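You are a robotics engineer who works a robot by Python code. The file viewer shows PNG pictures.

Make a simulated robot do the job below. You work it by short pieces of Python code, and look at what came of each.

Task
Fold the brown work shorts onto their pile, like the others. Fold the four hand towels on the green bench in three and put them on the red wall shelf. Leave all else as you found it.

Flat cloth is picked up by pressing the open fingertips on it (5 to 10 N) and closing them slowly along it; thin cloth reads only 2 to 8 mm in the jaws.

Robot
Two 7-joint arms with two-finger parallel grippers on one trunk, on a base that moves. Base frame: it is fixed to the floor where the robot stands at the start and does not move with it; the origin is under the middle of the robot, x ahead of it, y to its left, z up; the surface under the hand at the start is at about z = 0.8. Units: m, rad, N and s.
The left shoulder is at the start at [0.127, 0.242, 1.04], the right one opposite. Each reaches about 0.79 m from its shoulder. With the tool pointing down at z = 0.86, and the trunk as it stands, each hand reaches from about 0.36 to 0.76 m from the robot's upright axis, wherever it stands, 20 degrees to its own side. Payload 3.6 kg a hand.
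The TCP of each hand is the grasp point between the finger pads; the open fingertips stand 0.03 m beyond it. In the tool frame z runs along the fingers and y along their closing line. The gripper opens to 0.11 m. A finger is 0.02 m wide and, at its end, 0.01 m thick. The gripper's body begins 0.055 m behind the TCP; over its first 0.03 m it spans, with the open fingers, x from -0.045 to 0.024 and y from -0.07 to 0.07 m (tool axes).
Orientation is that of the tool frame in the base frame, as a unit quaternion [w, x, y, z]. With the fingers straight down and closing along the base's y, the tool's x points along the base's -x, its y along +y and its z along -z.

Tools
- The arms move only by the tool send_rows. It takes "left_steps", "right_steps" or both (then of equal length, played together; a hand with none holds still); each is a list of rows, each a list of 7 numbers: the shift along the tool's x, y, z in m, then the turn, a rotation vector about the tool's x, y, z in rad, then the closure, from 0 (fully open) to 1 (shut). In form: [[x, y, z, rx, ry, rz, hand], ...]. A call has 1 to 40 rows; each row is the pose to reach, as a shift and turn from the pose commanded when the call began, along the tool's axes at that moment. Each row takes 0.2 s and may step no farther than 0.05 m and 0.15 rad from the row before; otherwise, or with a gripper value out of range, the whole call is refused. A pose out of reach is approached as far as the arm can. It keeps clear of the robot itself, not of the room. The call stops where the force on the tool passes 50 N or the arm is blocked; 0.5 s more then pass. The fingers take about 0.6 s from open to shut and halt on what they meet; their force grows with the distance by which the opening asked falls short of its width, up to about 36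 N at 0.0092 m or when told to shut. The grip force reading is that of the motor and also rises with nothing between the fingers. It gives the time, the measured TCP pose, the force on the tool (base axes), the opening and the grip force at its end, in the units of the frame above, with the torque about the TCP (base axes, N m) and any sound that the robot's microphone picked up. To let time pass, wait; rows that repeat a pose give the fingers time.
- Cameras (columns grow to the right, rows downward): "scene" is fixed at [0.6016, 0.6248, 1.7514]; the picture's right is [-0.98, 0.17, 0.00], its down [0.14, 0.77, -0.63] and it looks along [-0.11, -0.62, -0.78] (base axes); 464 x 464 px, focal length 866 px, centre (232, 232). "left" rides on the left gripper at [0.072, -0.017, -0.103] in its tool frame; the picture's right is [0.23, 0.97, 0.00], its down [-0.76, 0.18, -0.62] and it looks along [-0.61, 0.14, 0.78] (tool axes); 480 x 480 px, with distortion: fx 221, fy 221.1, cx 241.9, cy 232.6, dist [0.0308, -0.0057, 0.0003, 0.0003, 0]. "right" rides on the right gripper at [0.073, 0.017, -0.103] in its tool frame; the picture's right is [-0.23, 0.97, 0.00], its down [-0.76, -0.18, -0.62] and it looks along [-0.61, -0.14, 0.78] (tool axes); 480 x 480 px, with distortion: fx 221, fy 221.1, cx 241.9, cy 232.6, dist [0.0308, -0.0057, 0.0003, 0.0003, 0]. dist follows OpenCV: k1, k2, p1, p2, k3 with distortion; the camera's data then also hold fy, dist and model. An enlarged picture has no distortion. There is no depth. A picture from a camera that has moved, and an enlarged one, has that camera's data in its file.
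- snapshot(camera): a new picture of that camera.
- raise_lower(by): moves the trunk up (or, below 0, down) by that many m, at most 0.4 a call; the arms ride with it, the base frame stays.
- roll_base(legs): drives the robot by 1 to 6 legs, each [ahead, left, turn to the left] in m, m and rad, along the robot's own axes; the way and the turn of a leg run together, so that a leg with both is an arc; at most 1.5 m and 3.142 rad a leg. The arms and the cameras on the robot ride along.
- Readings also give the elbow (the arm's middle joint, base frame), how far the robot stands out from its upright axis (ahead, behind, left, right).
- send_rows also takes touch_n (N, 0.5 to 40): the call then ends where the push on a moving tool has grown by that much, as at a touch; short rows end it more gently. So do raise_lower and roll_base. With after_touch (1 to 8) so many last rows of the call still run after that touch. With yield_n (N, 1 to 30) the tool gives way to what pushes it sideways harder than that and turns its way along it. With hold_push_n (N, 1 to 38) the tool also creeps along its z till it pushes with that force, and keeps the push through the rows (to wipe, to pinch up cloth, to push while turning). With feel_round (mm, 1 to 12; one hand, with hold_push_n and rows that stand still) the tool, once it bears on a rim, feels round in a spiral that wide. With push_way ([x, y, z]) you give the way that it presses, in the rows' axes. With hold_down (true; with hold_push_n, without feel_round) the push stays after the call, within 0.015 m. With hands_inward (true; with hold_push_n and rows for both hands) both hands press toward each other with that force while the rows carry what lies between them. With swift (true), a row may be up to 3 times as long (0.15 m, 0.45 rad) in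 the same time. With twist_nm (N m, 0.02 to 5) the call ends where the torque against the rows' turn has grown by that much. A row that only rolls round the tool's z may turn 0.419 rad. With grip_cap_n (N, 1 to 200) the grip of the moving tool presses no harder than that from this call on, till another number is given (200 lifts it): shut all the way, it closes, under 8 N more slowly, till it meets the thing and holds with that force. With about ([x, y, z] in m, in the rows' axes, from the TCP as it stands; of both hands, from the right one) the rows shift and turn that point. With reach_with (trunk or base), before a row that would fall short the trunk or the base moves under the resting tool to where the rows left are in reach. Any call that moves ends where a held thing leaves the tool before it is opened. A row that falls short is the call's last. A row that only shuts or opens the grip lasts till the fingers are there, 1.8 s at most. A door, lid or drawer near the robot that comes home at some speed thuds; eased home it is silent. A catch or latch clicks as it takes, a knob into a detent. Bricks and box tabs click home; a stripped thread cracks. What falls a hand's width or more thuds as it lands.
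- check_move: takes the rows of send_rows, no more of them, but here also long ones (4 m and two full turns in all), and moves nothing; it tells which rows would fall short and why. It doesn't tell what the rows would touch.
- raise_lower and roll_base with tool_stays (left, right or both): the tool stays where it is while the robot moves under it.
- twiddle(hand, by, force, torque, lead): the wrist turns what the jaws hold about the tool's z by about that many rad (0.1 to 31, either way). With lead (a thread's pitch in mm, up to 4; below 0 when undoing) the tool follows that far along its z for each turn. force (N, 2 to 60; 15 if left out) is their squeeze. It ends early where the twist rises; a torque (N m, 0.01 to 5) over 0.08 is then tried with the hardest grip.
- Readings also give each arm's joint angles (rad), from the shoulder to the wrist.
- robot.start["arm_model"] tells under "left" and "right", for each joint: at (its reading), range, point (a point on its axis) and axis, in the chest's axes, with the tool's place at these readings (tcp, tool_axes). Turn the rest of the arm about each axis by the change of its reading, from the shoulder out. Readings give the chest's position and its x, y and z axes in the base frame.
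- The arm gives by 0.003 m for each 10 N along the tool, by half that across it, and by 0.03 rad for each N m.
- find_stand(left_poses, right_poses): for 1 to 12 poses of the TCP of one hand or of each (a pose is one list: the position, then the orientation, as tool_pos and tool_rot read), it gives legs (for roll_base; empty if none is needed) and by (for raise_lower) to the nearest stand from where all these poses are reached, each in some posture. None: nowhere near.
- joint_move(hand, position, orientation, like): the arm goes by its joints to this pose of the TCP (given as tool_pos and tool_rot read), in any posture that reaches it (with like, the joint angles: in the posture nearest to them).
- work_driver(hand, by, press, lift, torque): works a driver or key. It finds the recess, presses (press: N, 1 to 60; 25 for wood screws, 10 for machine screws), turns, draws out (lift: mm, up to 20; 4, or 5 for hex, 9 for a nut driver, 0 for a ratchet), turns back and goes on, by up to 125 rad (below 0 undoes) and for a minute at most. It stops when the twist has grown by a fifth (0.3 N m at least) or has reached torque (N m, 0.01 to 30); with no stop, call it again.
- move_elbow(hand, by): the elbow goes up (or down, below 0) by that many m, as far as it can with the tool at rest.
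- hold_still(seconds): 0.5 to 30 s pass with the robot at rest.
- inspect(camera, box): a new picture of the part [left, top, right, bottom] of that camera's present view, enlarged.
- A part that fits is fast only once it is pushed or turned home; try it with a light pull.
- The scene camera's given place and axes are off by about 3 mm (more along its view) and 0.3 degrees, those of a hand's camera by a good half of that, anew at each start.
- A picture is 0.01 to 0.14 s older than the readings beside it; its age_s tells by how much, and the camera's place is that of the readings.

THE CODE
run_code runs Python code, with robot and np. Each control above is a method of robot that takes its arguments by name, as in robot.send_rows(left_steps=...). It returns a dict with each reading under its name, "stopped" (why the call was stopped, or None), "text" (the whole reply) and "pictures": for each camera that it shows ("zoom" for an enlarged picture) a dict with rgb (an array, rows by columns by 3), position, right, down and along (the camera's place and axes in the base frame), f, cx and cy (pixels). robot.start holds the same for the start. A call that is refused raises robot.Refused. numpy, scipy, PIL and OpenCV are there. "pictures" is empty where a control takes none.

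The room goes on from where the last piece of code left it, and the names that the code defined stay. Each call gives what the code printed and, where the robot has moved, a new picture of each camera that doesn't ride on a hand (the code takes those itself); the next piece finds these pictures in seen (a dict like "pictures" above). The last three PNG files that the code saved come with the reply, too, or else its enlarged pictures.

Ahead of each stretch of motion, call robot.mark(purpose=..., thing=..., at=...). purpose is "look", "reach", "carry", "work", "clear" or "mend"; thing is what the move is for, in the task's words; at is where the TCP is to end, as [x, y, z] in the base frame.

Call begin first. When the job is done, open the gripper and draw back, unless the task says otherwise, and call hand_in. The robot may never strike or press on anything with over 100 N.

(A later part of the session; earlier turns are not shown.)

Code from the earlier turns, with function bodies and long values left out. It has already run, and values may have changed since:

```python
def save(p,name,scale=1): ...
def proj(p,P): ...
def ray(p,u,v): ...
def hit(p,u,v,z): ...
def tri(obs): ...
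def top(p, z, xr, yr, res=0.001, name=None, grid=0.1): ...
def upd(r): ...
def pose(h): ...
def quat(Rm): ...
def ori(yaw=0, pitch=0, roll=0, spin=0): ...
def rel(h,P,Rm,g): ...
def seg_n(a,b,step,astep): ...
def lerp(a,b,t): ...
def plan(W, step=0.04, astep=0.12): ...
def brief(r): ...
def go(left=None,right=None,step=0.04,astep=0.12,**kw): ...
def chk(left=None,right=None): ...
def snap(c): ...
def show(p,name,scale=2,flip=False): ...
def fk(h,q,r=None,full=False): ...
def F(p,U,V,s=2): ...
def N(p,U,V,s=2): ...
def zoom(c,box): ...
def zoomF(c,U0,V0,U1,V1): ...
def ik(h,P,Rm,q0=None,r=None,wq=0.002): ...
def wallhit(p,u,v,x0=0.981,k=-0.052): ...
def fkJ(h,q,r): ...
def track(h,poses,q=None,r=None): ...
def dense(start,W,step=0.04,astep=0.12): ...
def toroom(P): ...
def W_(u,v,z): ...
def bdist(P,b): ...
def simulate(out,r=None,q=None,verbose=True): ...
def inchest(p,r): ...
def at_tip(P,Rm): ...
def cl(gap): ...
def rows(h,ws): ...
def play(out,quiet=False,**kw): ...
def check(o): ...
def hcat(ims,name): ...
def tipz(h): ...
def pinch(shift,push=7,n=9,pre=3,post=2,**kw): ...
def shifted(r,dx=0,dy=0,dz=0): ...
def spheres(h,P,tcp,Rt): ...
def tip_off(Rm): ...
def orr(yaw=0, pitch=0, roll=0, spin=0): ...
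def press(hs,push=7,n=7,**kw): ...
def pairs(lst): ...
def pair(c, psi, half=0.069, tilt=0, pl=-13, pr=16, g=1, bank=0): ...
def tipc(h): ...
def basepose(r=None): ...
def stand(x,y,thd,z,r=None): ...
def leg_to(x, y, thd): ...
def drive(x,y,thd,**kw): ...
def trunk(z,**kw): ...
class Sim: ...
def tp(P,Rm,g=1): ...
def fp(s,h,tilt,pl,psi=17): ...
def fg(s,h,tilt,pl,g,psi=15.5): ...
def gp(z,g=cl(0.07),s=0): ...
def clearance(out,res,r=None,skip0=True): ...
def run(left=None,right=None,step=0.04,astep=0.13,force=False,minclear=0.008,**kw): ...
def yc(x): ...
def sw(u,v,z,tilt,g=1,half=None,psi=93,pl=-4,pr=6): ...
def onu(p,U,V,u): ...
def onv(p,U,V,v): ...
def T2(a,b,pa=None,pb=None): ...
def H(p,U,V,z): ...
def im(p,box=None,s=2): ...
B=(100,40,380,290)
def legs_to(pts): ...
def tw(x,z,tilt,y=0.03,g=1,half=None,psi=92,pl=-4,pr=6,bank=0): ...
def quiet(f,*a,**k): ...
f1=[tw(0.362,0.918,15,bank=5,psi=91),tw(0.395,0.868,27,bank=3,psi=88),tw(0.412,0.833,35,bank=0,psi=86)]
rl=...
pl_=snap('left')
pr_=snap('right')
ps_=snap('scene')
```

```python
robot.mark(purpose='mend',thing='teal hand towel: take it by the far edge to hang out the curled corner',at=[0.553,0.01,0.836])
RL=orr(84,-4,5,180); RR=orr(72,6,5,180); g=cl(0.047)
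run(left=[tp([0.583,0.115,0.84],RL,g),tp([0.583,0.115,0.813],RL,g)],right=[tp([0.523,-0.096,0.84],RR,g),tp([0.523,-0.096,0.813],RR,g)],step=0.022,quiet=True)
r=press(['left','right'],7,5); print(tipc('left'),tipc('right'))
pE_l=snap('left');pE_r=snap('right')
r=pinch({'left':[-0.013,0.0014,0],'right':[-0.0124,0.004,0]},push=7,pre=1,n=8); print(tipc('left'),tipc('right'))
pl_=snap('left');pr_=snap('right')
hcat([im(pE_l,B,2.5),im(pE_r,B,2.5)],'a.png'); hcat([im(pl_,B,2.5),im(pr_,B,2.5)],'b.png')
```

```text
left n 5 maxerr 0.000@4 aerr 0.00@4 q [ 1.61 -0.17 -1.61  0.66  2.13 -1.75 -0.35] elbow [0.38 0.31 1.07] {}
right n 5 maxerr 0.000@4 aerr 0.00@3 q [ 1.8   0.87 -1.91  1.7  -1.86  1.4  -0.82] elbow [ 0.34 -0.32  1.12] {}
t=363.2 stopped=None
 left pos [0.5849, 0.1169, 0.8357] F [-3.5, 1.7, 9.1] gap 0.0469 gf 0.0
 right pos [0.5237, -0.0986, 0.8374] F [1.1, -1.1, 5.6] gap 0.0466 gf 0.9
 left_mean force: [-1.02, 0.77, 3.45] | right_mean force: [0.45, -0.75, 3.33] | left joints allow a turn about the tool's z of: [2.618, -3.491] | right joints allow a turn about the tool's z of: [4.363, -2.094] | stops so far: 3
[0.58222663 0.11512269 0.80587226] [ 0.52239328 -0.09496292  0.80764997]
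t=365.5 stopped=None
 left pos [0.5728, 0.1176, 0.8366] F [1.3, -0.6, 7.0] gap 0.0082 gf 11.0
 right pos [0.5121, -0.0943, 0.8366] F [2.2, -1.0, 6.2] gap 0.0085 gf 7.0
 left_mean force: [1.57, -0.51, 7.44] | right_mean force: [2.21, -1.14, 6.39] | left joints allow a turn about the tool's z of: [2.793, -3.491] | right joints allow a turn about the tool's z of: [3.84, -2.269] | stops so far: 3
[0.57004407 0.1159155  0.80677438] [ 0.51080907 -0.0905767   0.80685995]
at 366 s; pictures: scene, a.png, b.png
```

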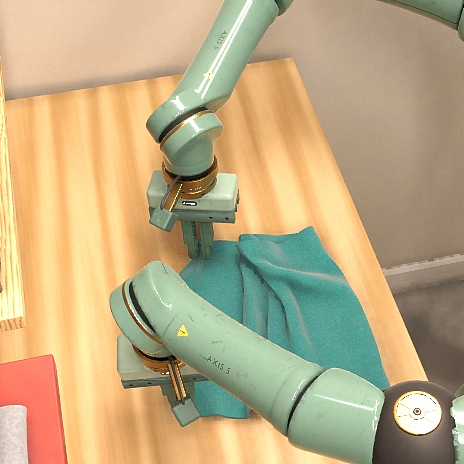

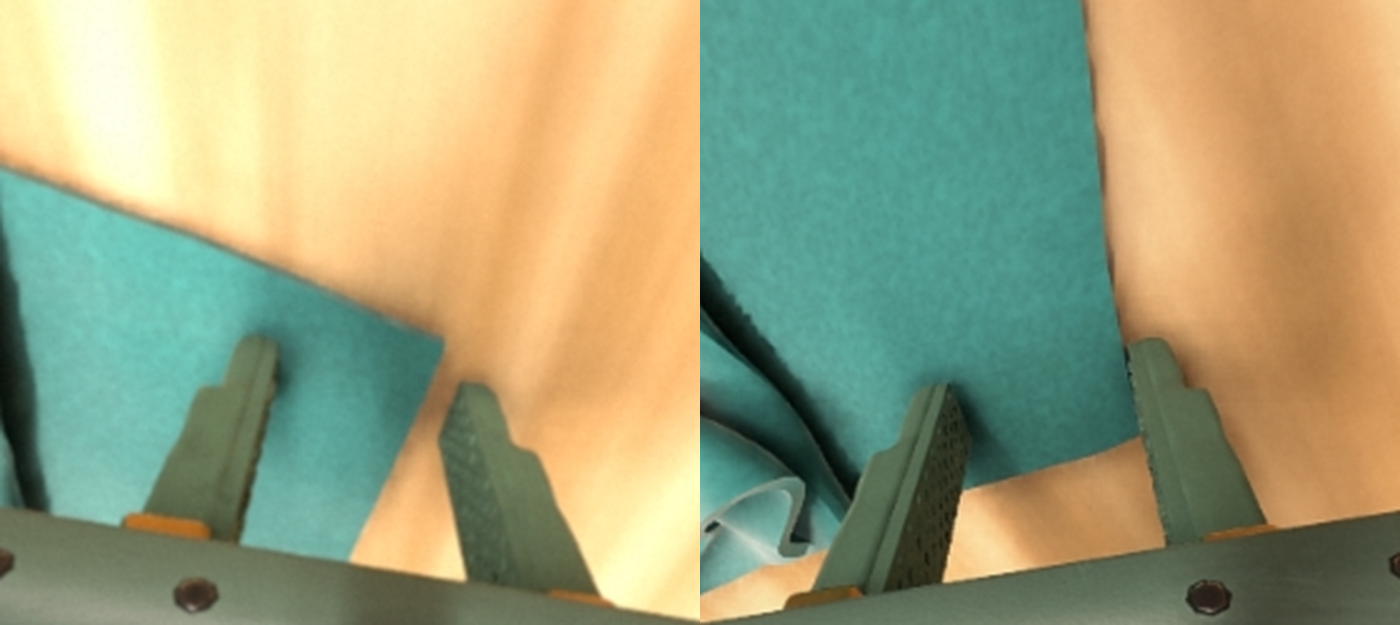

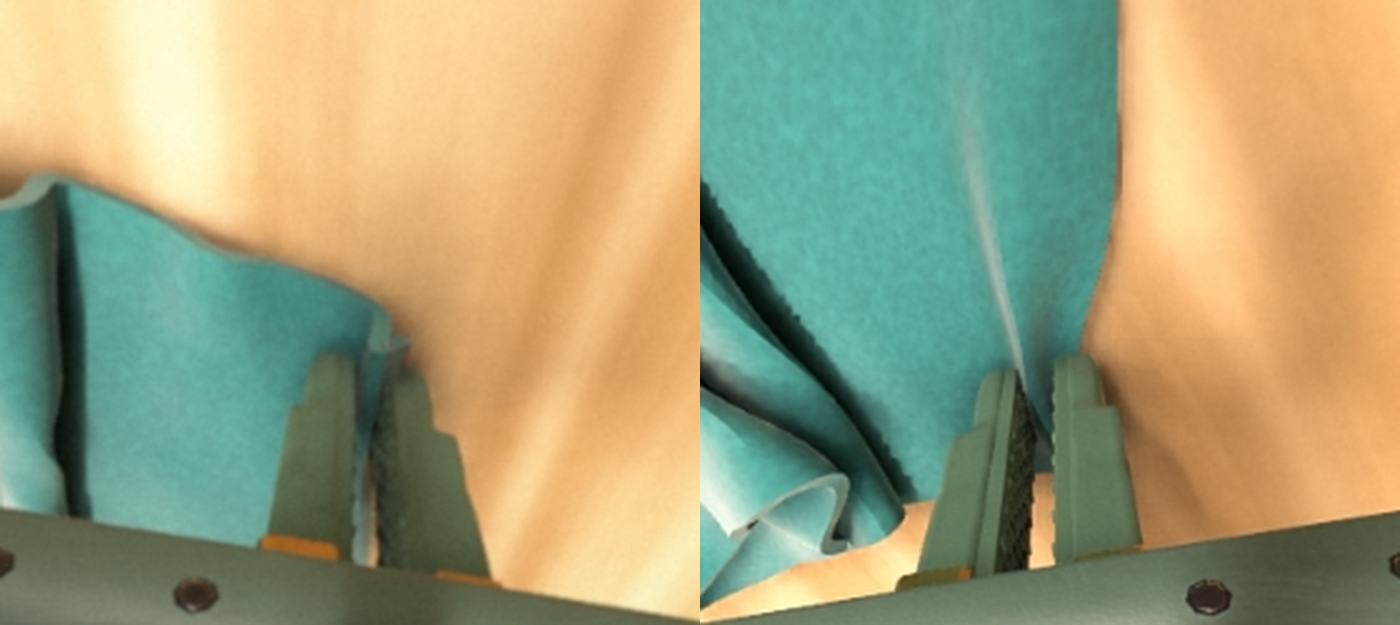

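```python
HALF=0.106
up=[tw(0.543,0.85,3,y=0.013,psi=77),tw(0.56,1.0,-10,y=0.02,psi=88),tw(0.60,1.19,-28),tw(0.645,1.293,-43)]
r=run(**pairs(up),step=0.028)
```

```text
left n 19 maxerr 0.000@18 aerr 0.00@18 q [ 2.39 -0.07 -1.4   0.82  2.   -1.88 -0.11] elbow [0.33 0.34 1.31] {}
right n 19 maxerr 0.000@14 aerr 0.00@2 q [ 2.54  0.65 -1.71  1.29 -1.95  1.67 -1.44] elbow [ 0.3  -0.26  1.31] {}
t=370.1 stopped=None
 left pos [0.6212, 0.1392, 1.3117] F [-0.2, -1.3, 0.0] gap 0.0041 gf 35.7
 right pos [0.6323, -0.0801, 1.3112] F [0.4, -0.3, 0.1] gap 0.0041 gf 34.6
 left joints allow a turn about the tool's z of: [2.967, -3.491] | right joints allow a turn about the tool's z of: [4.712, -1.571] | stops so far: 3
at 370 s; pictures: scene
```

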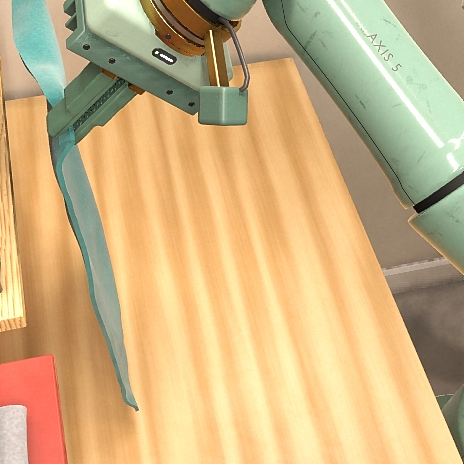

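```python
pl_=snap('left');pr_=snap('right');ps_=snap('scene')
show(pl_,'l.png');show(pr_,'r.png');show(ps_,'s.png'); print(tipc('left'),tipc('right'))
```

```text
[0.64158145 0.13771349 1.28973669] [ 0.6522994  -0.07614809  1.28919076]
at 373 s; pictures: l.png, r.png, s.png
```

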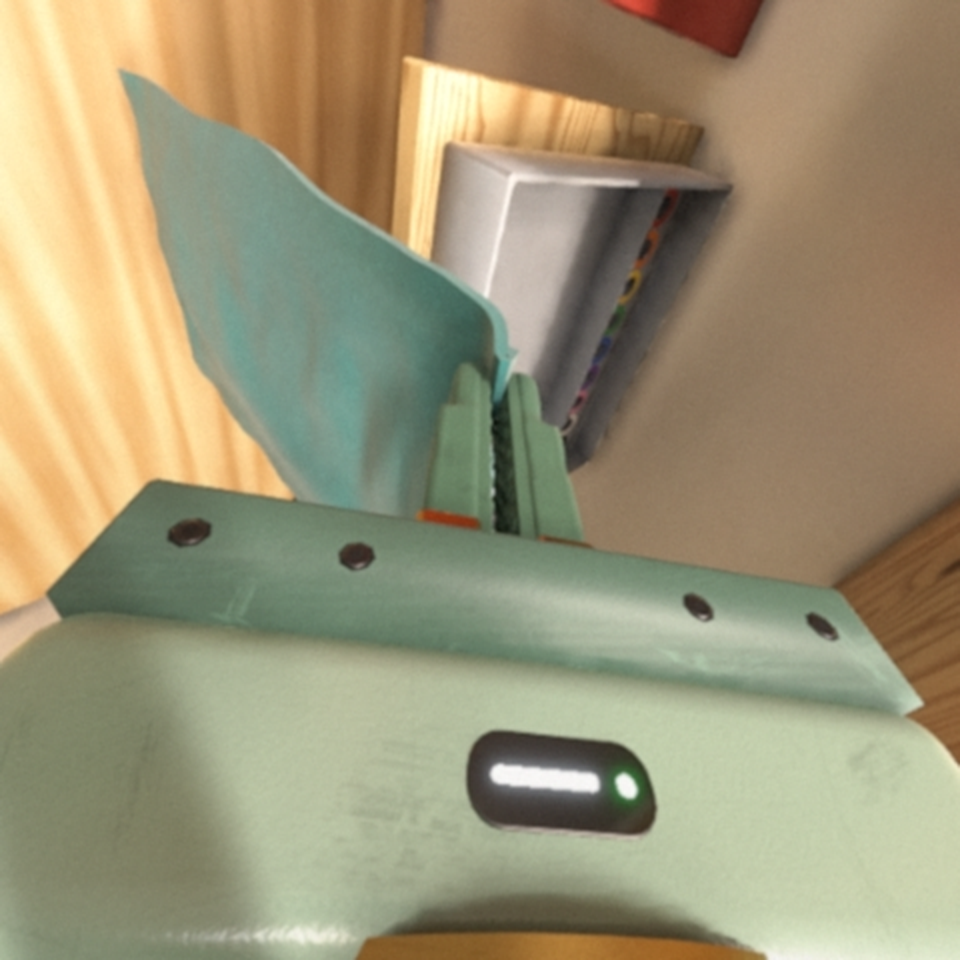

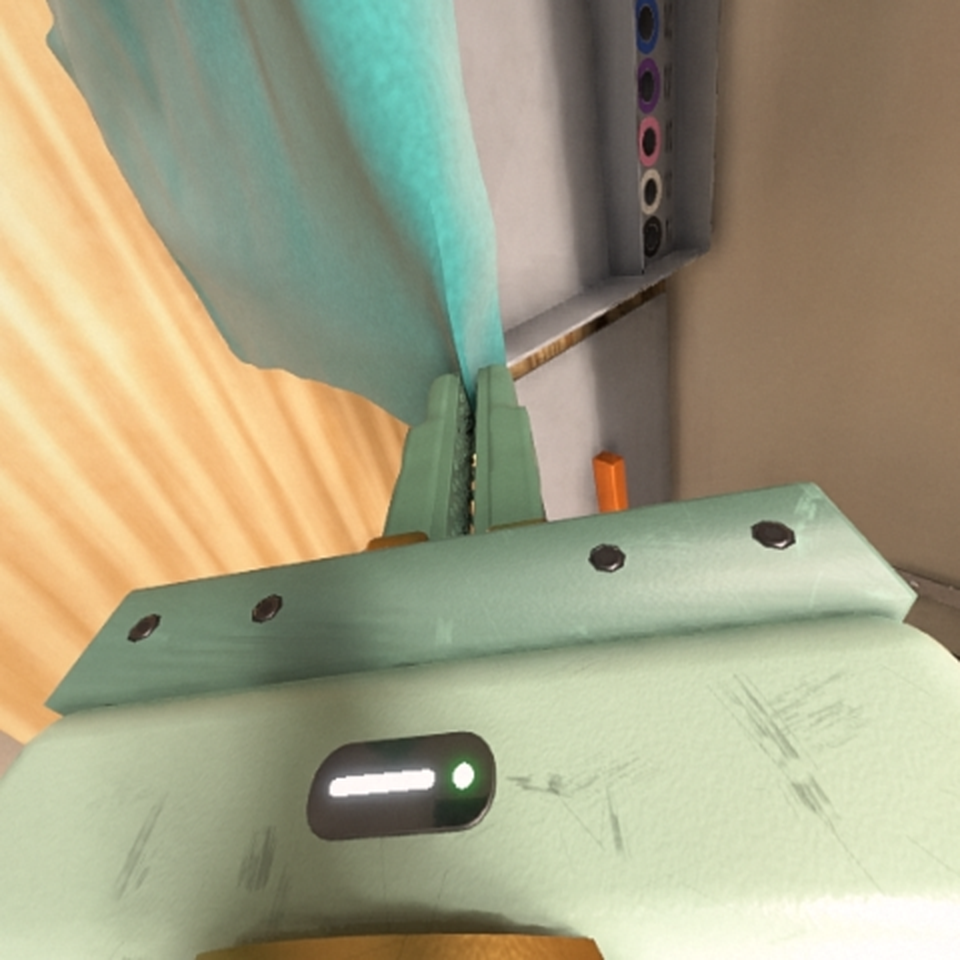

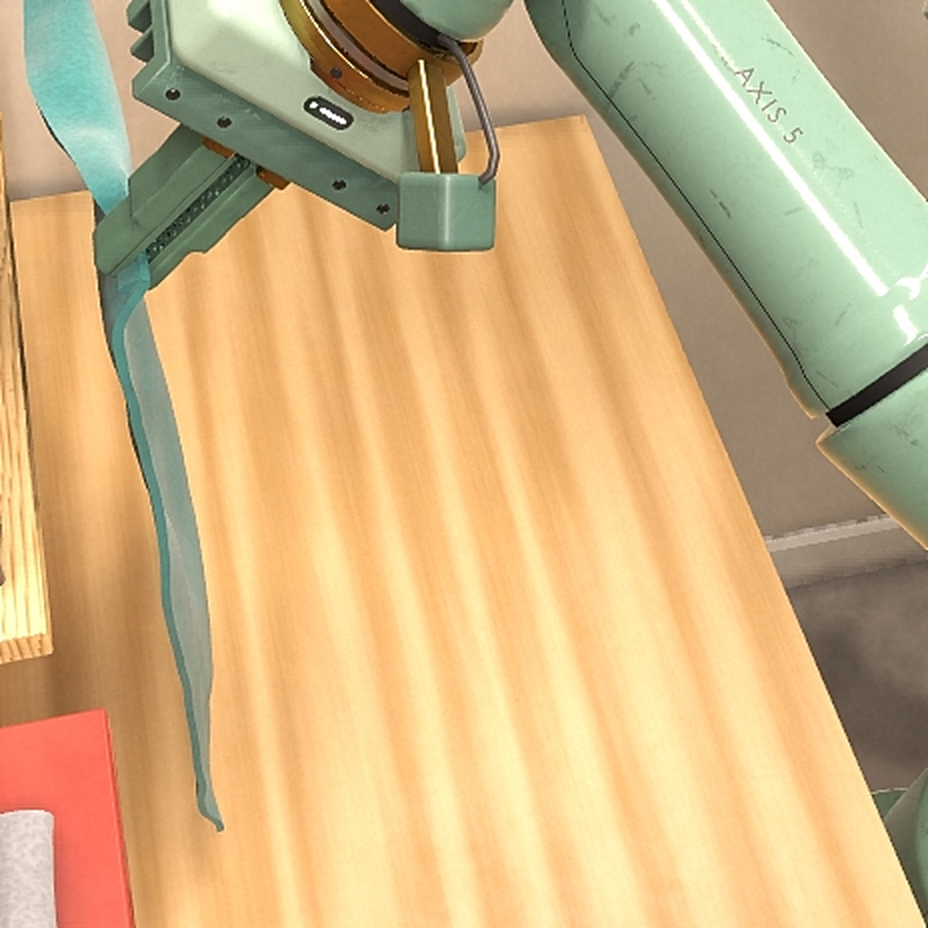

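```python
BL=tri([N(ps_,220,828),N(pl_,120,70)]); print('BL',BL, 'BR',H(pr_,243,362,BL[0][2]))
robot.mark(purpose='work',thing='teal hand towel: spread it on the table',at=[0.345,0.03,0.985])
zt=1.29-(BL[0][2]-0.803); print('touch at',zt)
r=run(**pairs([tw(0.645,zt+0.008,-41),tw(0.615,zt-0.017,-36),tw(0.555,zt-0.078,-25)]),step=0.018)
ps_=snap('scene'); top(ps_,0.805,(0.3,0.75),(-0.22,0.25),0.0006,'m.png',0.05); print(tipc('left'),tipc('right'))
```

```text
BL (array([0.65823576, 0.13748958, 0.82509515]), array([0.0031, 0.0031])) BR [0.665, -0.123, 0.825]
touch at 1.2679048465282547
left n 9 maxerr 0.000@0 aerr 0.00@0 q [ 2.32  0.12 -1.46  1.3   2.35 -2.03  0.29] elbow [0.35 0.4  1.29] {}
right n 9 maxerr 0.000@8 aerr 0.00@4 q [ 2.53  0.81 -1.76  1.66 -1.87  1.85 -1.32] elbow [ 0.29 -0.3   1.28] {}
t=375.6 stopped=None
 left pos [0.5389, 0.1381, 1.2169] F [-0.2, -0.9, 0.3] gap 0.0041 gf 35.7
 right pos [0.546, -0.0796, 1.2167] F [0.3, -0.3, 0.1] gap 0.0041 gf 35.0
 left joints allow a turn about the tool's z of: [3.84, -3.142] | right joints allow a turn about the tool's z of: [4.712, -1.571] | stops so far: 3
[0.55174533 0.13650174 1.18983632] [ 0.55862569 -0.07592641  1.18973527]
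at 376 s; pictures: scene, m.png
```

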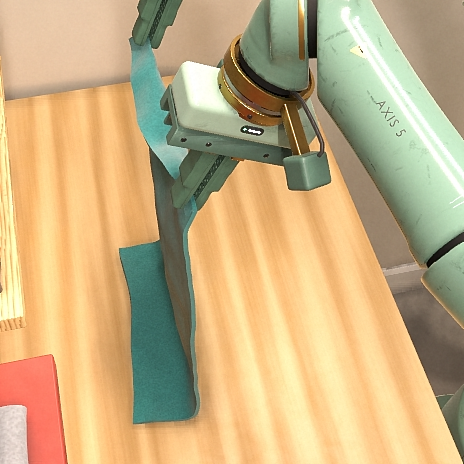

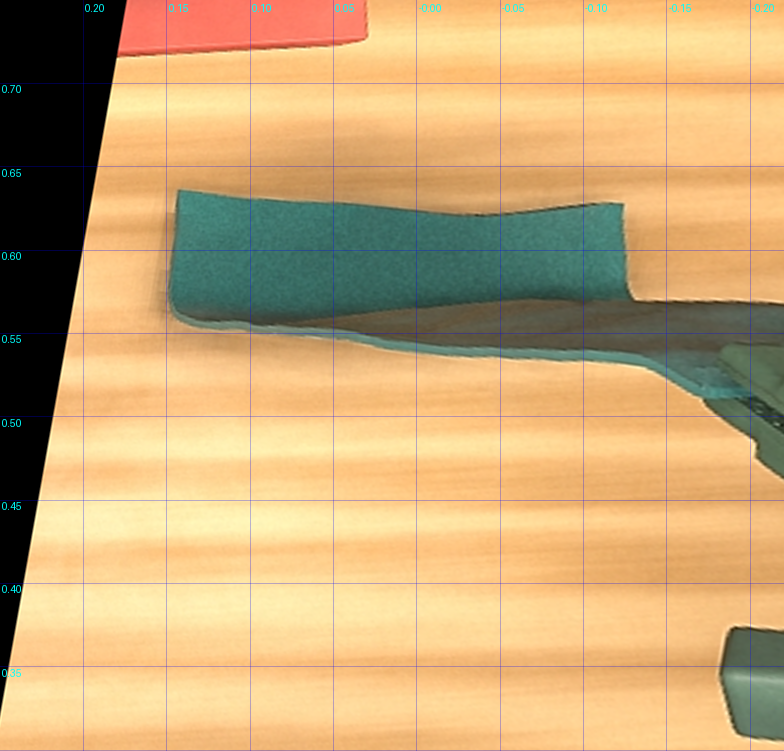

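```python
r=run(**pairs([tw(0.42,1.048,-8,y=0.024,psi=91),tw(0.335,0.957,6,y=0.022,psi=91)]),step=0.022,quiet=True)
ps1=snap('scene')
robot.mark(purpose='work',thing='teal hand towel: fold the first third over',at=[0.435,0.022,0.857])
r=run(**pairs([tw(0.333,0.937,10,y=0.022,psi=91),tw(0.358,0.915,17,y=0.022,psi=91),tw(0.40,0.868,27,y=0.022,psi=91),tw(0.419,0.833,35,y=0.022,psi=91)]),step=0.02)
pl_=snap('left');pr_=snap('right');ps_=snap('scene')
hcat([im(pl_,None,1.6),im(pr_,None,1.6)],'a.png')
hcat([top(p,0.805,(0.25,0.7),(-0.2,0.22),0.0006,None,0.05) for p in(ps1,ps_)],'m.png'); print(tipc('left'),tipc('right'))
```

```text
left n 15 maxerr 0.000@0 aerr 0.00@0 q [ 2.02  0.22 -1.63  2.04  2.37 -1.64  0.68] elbow [0.38 0.43 1.2 ] {}
right n 15 maxerr 0.000@14 aerr 0.00@14 q [ 2.22  1.17 -1.86  2.44 -1.77  1.75 -0.84] elbow [ 0.25 -0.38  1.18] {}
left n 11 maxerr 0.000@0 aerr 0.00@0 q [ 1.62  0.06 -1.74  1.19  2.69 -1.93  0.13] elbow [0.39 0.38 1.08] {}
right n 11 maxerr 0.000@1 aerr 0.00@1 q [ 1.84  0.75 -2.04  1.61 -1.58  1.81 -1.38] elbow [ 0.36 -0.29  1.13] {}
t=387.1 stopped=None
 left pos [0.4336, 0.1295, 0.8569] F [-0.5, 0.1, 0.6] gap 0.0041 gf 36.3
 right pos [0.4385, -0.088, 0.857] F [0.3, -0.6, 0.0] gap 0.0041 gf 35.5
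 left joints allow a turn about the tool's z of: [3.84, -2.967] | right joints allow a turn about the tool's z of: [4.363, -1.571] | stops so far: 3
[0.41641364 0.12710368 0.83242784] [ 0.42127147 -0.08525949  0.8325937 ]
at 387 s; pictures: scene, a.png, m.png
```

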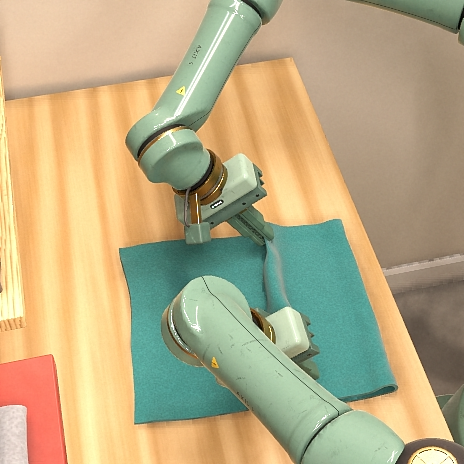

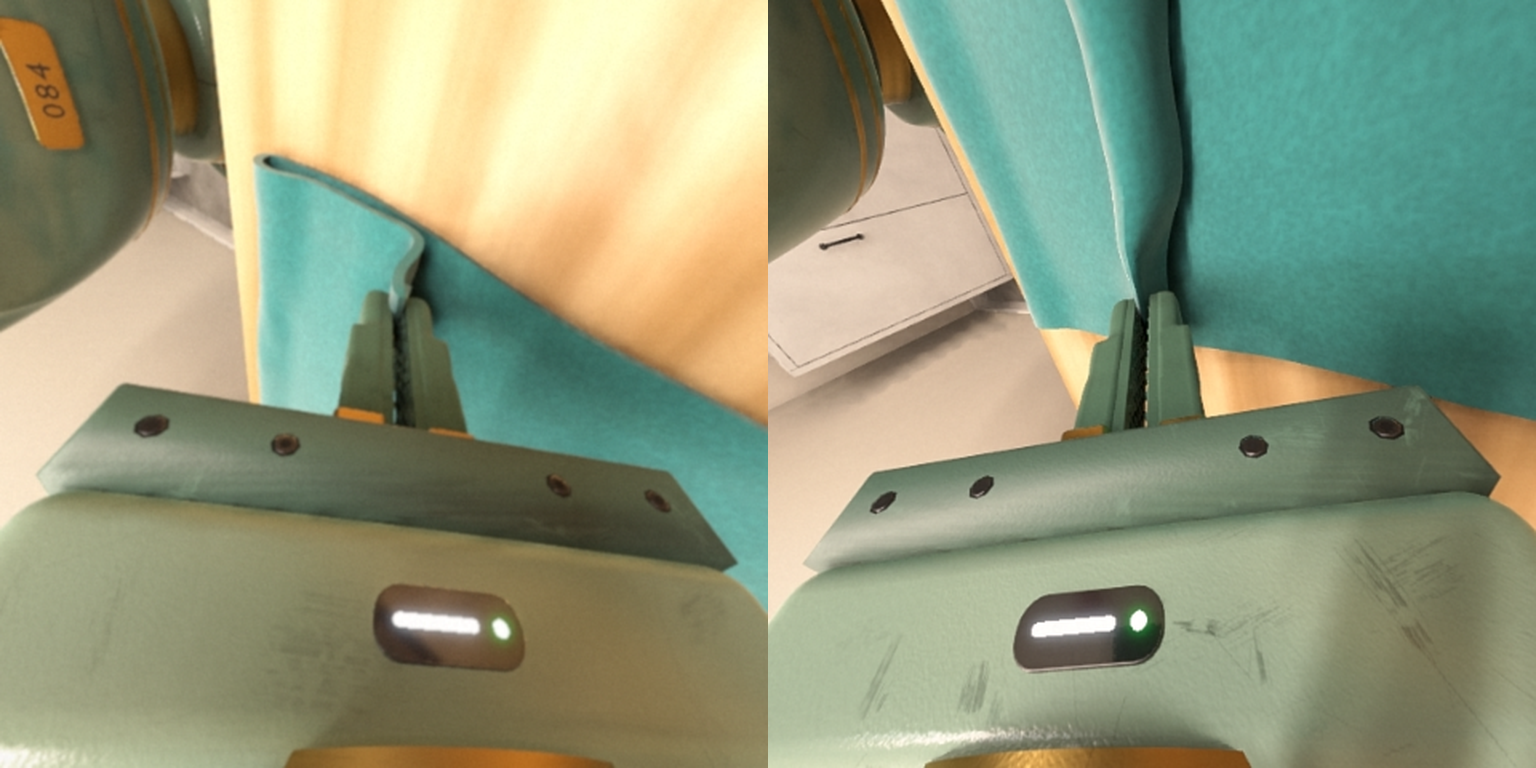

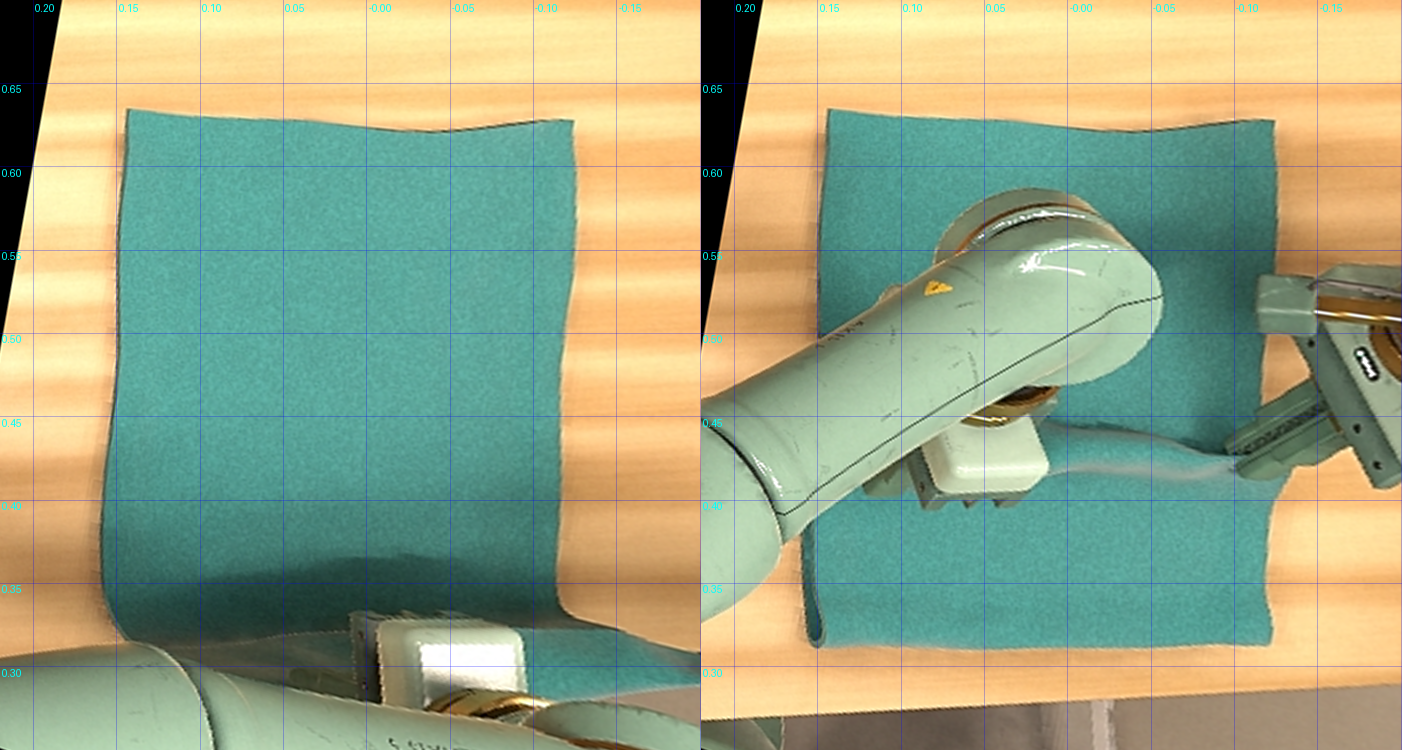

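```python
k=dict(y=0.022,psi=91)
rl=[tw(0.427,0.831,35,**k),tw(0.43,0.83,35,g=0.82,**k),tw(0.452,0.832,31,g=0.68,**k),tw(0.478,0.845,22,g=0.6,**k)]
r=run(**pairs(rl),step=0.012,quiet=True)
robot.mark(purpose='reach',thing='teal hand towel, its far edge',at=[0.612,0.01,0.836])
r=run(**pairs([tw(0.59,0.88,4,y=0.012,psi=89,half=0.111,g=cl(0.047))]),step=0.025)
pl_=snap('left');pr_=snap('right');ps_=snap('scene')
show(pl_,'l.png');show(pr_,'r.png'); top(ps_,0.805,(0.25,0.7),(-0.22,0.25),0.0006,'m.png',0.05); print(tipc('left'),tipc('right'))
```

```text
left n 7 maxerr 0.000@0 aerr 0.00@5 q [ 1.69  0.05 -1.71  1.14  2.51 -1.86  0.07] elbow [0.39 0.38 1.1 ] {}
right n 7 maxerr 0.000@6 aerr 0.00@6 q [ 1.9   0.75 -2.01  1.57 -1.64  1.7  -1.34] elbow [ 0.36 -0.29  1.14] {}
left n 5 maxerr 0.000@4 aerr 0.00@4 q [ 1.75 -0.11 -1.63  0.76  2.27 -1.82 -0.2 ] elbow [0.39 0.33 1.12] {}
right n 5 maxerr 0.000@4 aerr 0.00@4 q [ 1.95  0.7  -1.95  1.38 -1.72  1.58 -1.37] elbow [ 0.37 -0.28  1.16] {}
t=390.9 stopped=None
 left pos [0.5946, 0.1253, 0.9095] F [-0.9, -0.4, 0.8] gap 0.0473 gf 0.1
 right pos [0.5907, -0.102, 0.9096] F [0.3, -0.4, 0.2] gap 0.0473 gf 0.1
 left joints allow a turn about the tool's z of: [2.967, -3.491] | right joints allow a turn about the tool's z of: [4.363, -1.571] | stops so far: 3
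[0.592469   0.12327732 0.87964422] [ 0.58848857 -0.09888494  0.87984423]
at 391 s; pictures: scene, l.png, r.png, m.png
```

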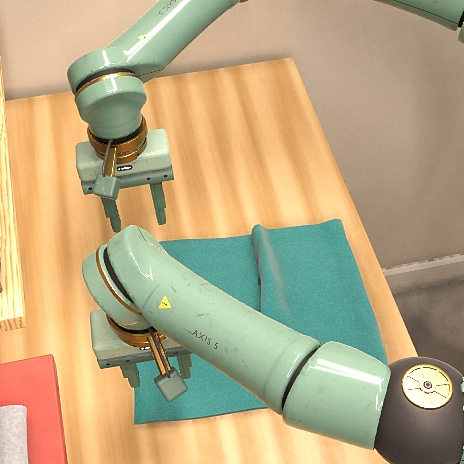

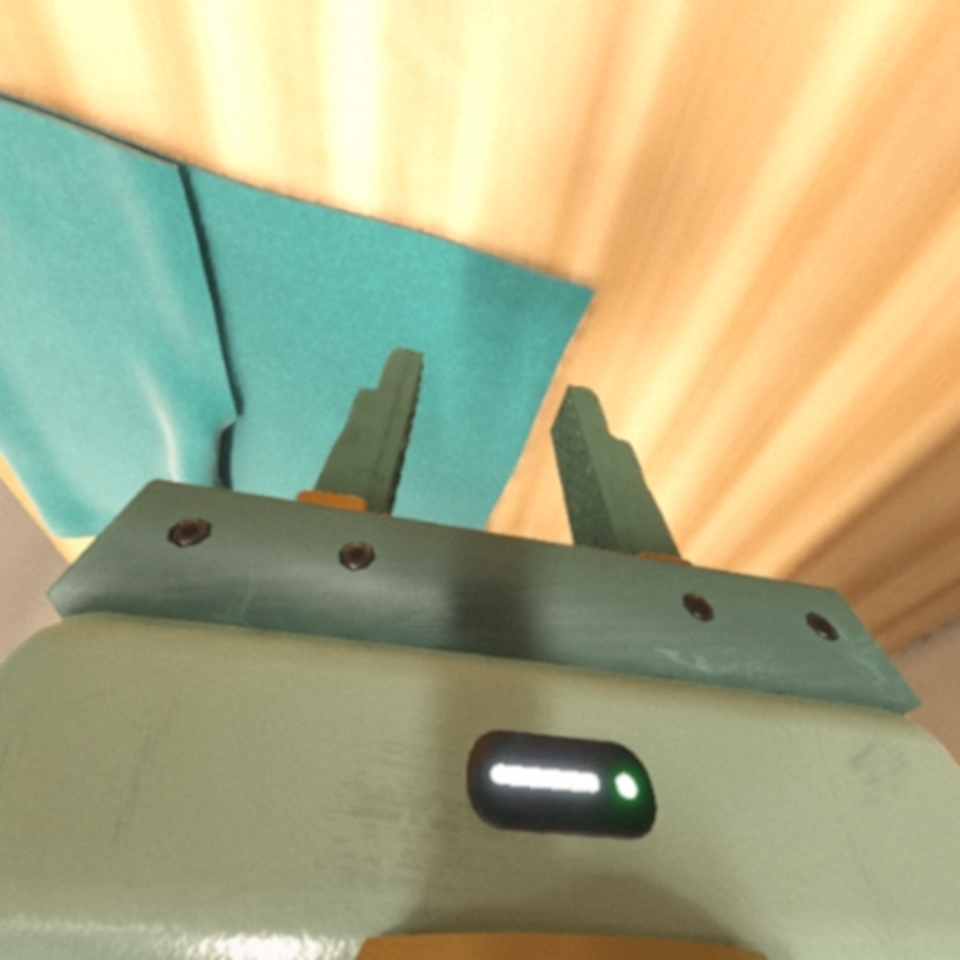

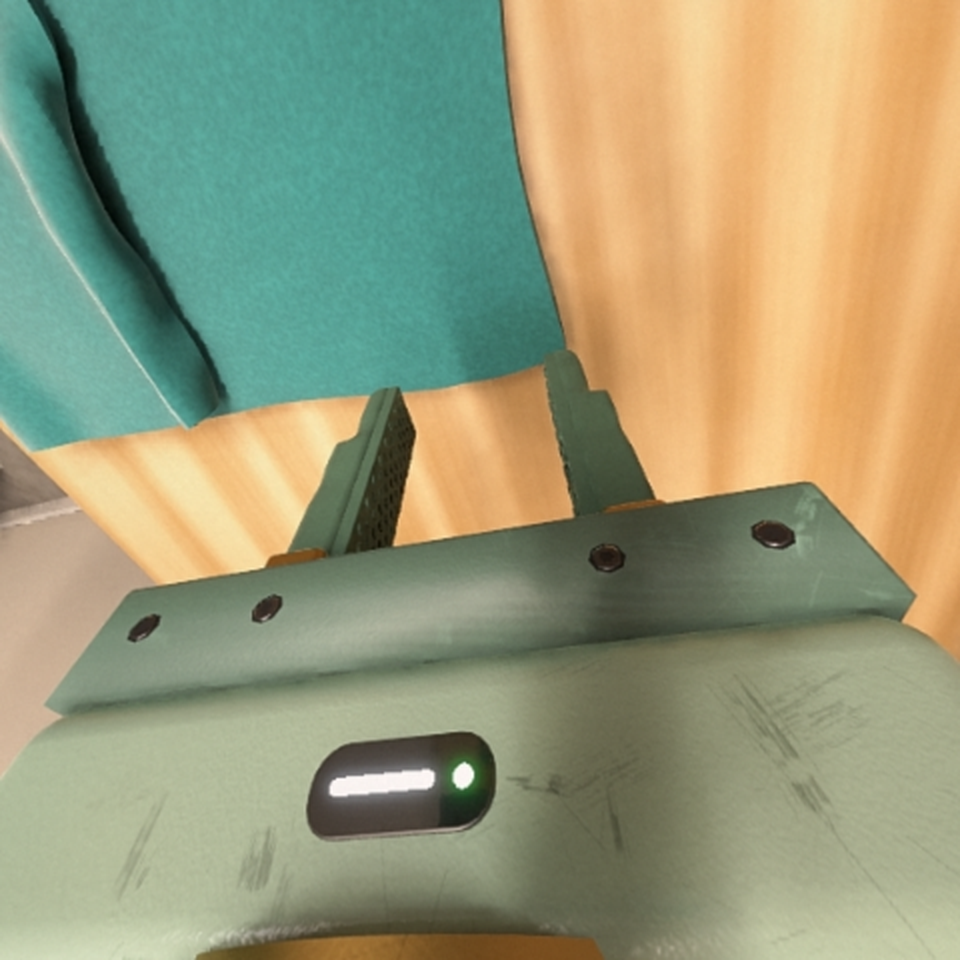

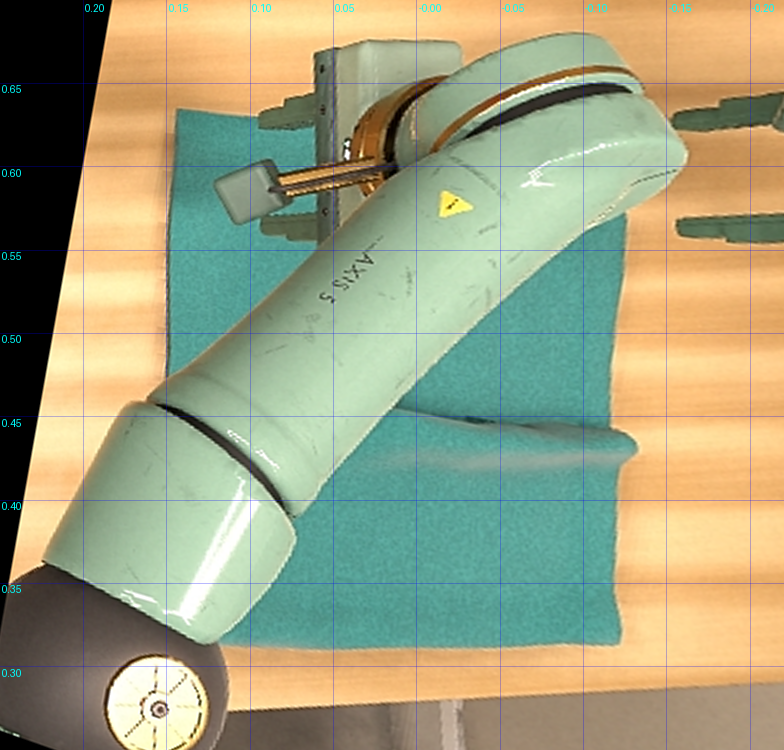

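```python
z1=zoom('right',[0,60,170,230]); z2=zoom('scene',[225,205,325,305]); z3=zoom('left',[50,150,160,260])
show(z1,'z1.png',2); show(z2,'z2.png',2); show(z3,'z3.png',1.5)
```

```text
at 391 s; pictures: z1.png, z2.png, z3.png
```

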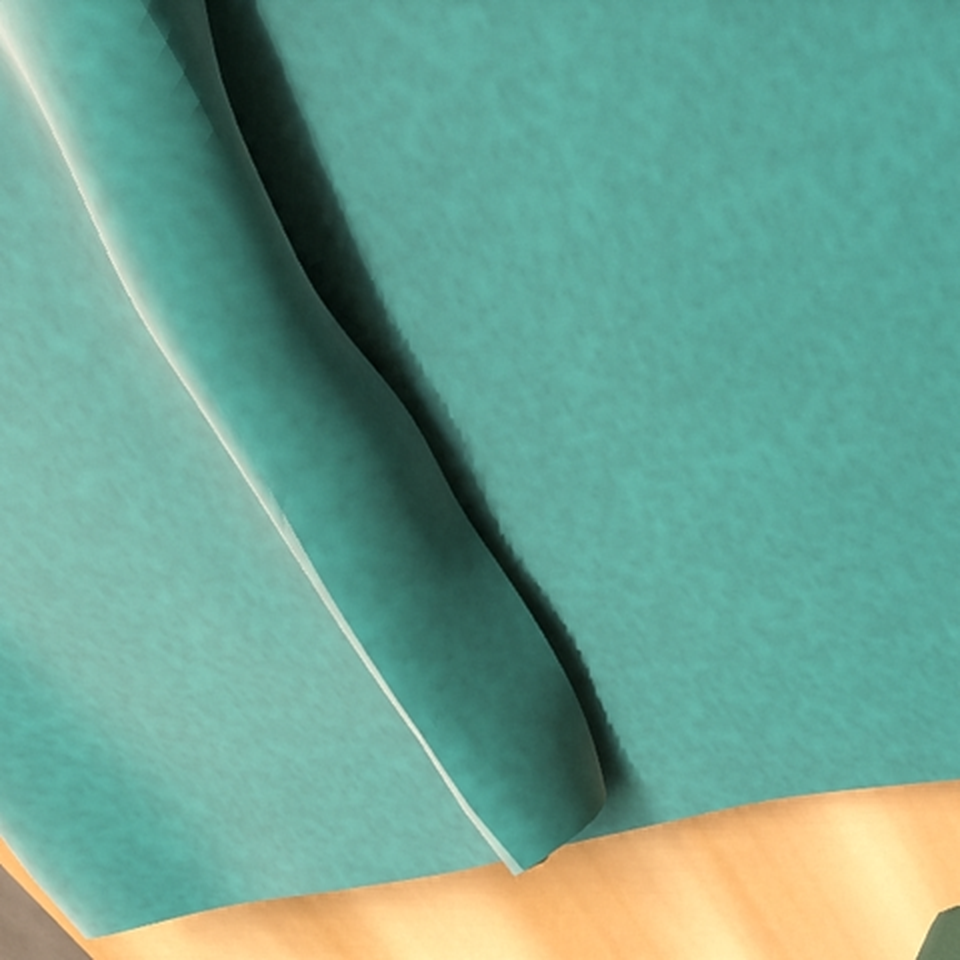

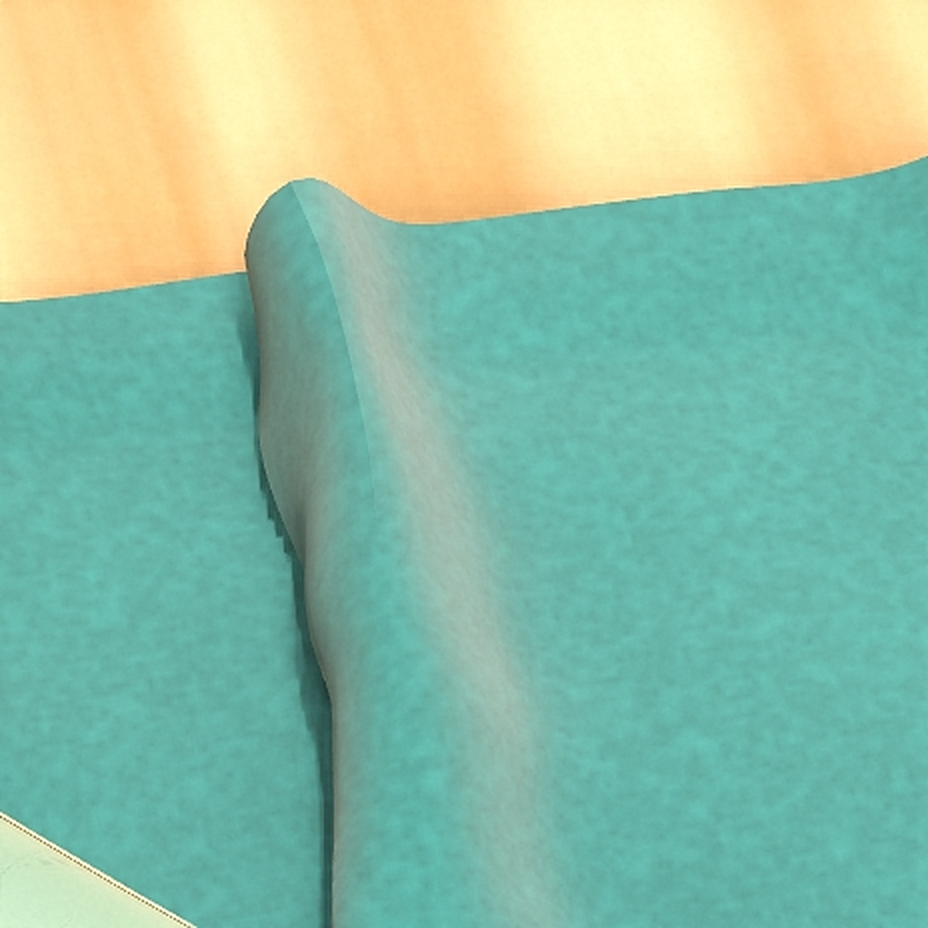

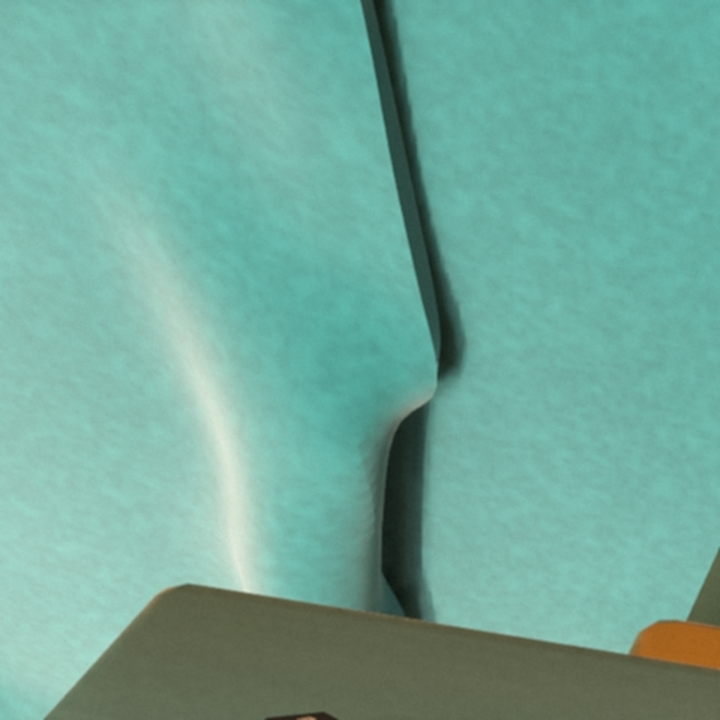

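```python
print('front',[H(z1,*q,0.812) for q in((603,790),(480,540),(330,320),(210,40))])
print('crest',[H(z1,*q,0.826) for q in((517,872),(300,550),(110,260))])
print('scene crest',[H(z2,*q,0.826) for q in((300,180),(365,400),(385,600),(395,900))],'front',[H(z2,*q,0.815) for q in((247,270),(300,560),(332,900))])
S=Sim(); g=cl(0.042)
nip=[tp([0.47,-0.04,0.875],orr(88,6,6,180),g),tp([0.436,-0.035,0.84],orr(88,3,6,180),g),tp([0.434,-0.035,0.8135],orr(88,3,6,180),g)]
S.go(right=nip); S.go(right=[tp([0.415,-0.035,0.868],orr(88,3,35,180),1),tp([0.47,-0.035,0.89],orr(88,3,25,180),0.5)])
```

```text
front [[0.431, -0.103, 0.812], [0.436, -0.057, 0.812], [0.433, -0.021, 0.812], [0.441, 0.013, 0.812]]
crest [[0.416, -0.111, 0.826], [0.417, -0.05, 0.826], [0.418, -0.008, 0.826]]
scene crest [[0.435, -0.115, 0.826], [0.434, -0.073, 0.826], [0.438, -0.037, 0.826], [0.447, 0.014, 0.826]] front [[0.444, -0.108, 0.815], [0.447, -0.054, 0.815], [0.454, 0.005, 0.815]]
right n 7 maxerr 0.000@0 aerr 0.00@0 q [ 1.85  0.79 -1.98  2.02 -1.96  1.42 -0.7 ] elbow [ 0.35 -0.3   1.13] {}
 arms (0.049, 'box', 'cam', 1)
right n 6 maxerr 0.000@0 aerr 0.00@0 q [ 1.97  0.63 -1.98  1.58 -1.59  1.81 -1.22] elbow [ 0.38 -0.26  1.17] {}
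 arms (0.022, 'box', 'cam', 5)
at 391 s; pictures: none, as the robot has not moved
```

```python
robot.mark(purpose='mend',thing='teal hand towel: uncurl the edge of the first flap',at=[0.43,-0.04,0.843])
g=cl(0.044); Rn=orr(88,3,6,180)
run(right=[tp([0.47,-0.045,0.875],orr(88,6,6,180),g),tp([0.431,-0.04,0.842],Rn,g)],step=0.025,quiet=True)
pr_=snap('right'); show(pr_,'r.png'); top(pr_,0.82,(0.35,0.52),(-0.16,0.06),0.0003,'m.png',0.01); print(tipc('right'))
```

```text
right n 9 maxerr 0.000@0 aerr 0.00@0 q [ 1.92  0.83 -1.97  2.06 -1.93  1.48 -0.73] elbow [ 0.34 -0.31  1.15] {}
 arms (0.051, 'box', 'cam', 2)
[ 0.43026915 -0.03964437  0.84109517]
at 393 s; pictures: scene, r.png, m.png
```

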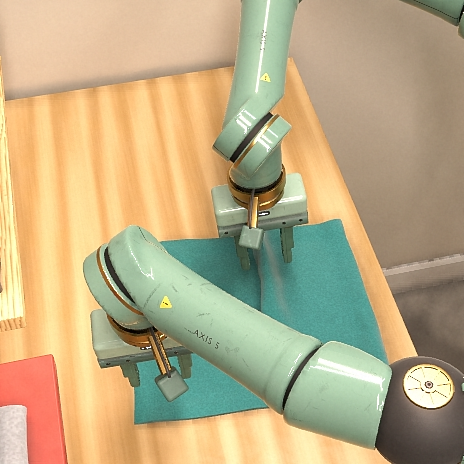

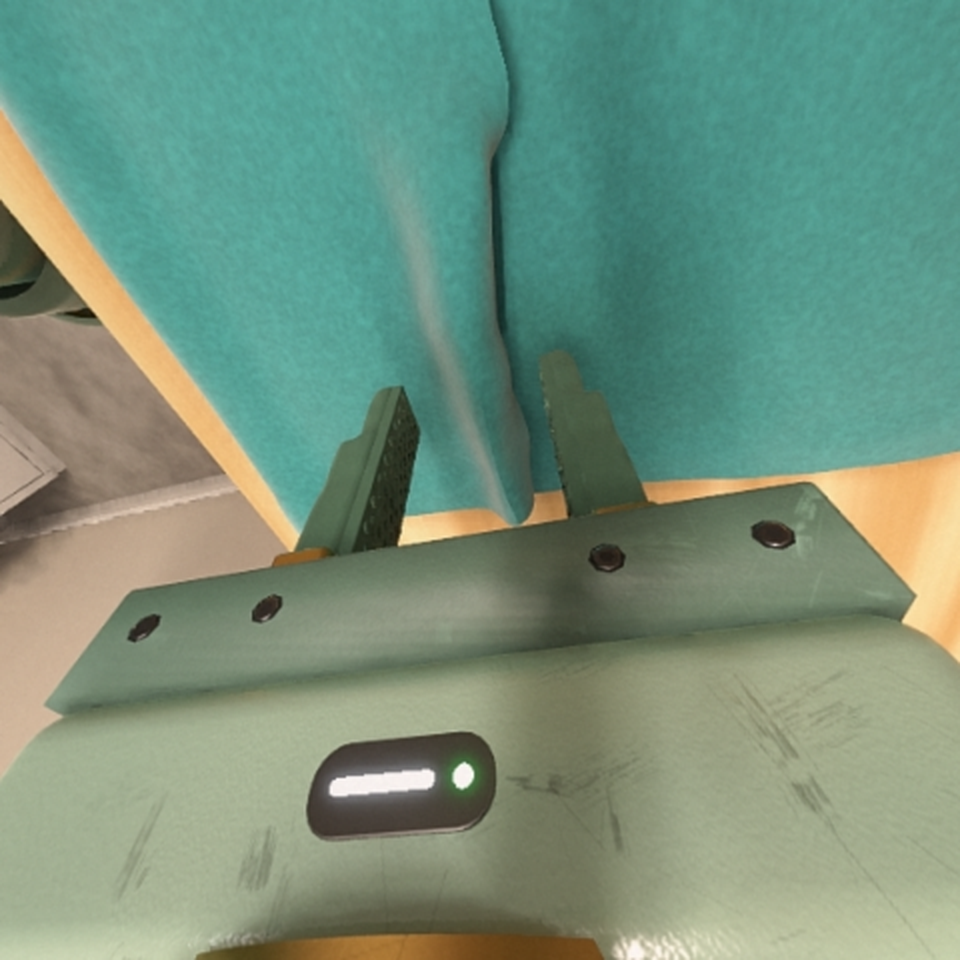

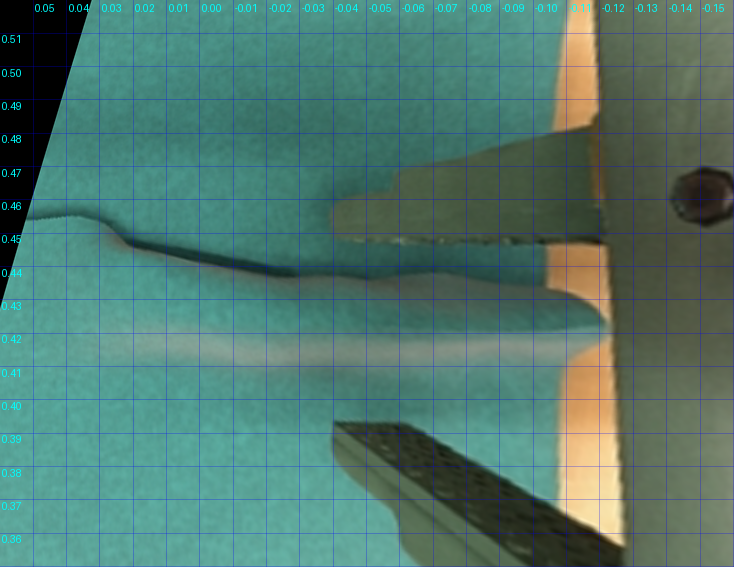

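```python
P=[0.423,-0.04,0.8125]
run(right=[tp(P,Rn,g)],step=0.02,quiet=True)
r=play({'right':[tp(P,Rn,g+(1-g)*(i+1)/4) for i in range(4)]+[tp(P,Rn,1)]*2})
r=run(right=[tp([0.42,-0.04,0.84],orr(88,3,14,180),1),tp([0.405,-0.04,0.872],orr(88,3,30,180),1)],step=0.02)
pr_=snap('right');pl_=snap('left'); show(pr_,'r.png'); show(pl_,'l.png'); show(zoom('scene',[210,190,400,380]),'z.png')
```

```text
right n 2 maxerr 0.000@0 aerr 0.00@0 q [ 1.86  0.82 -2.    2.06 -1.98  1.41 -0.68] elbow [ 0.35 -0.3   1.13] {}
t=395.6 stopped=None
 left pos [0.5943, 0.1254, 0.9095] F [-0.5, -0.4, 0.4] gap 0.0473 gf 0.1
 right pos [0.4262, -0.0419, 0.8422] F [-0.1, -0.3, 0.6] gap 0.0051 gf 24.3
 left_mean force: [-0.53, -0.38, 0.5] | right_mean force: [-0.02, -0.26, 0.49] | right joints allow a turn about the tool's z of: [4.189, -2.269] | stops so far: 3
right n 5 maxerr 0.000@2 aerr 0.00@2 q [ 1.92  0.73 -1.98  1.8  -1.58  1.76 -1.09] elbow [ 0.36 -0.28  1.15] {}
 arms (0.055, 'body', 'cam', 4)
t=397.1 stopped=None
 left pos [0.5944, 0.1253, 0.9095] F [-0.7, -0.4, 0.6] gap 0.0473 gf 0.1
 right pos [0.4198, -0.0406, 0.8982] F [0.0, 0.0, 0.2] gap 0.0048 gf 24.3
 right joints allow a turn about the tool's z of: [4.014, -1.92] | stops so far: 3
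at 397 s; pictures: scene, r.png, l.png, z.png
```

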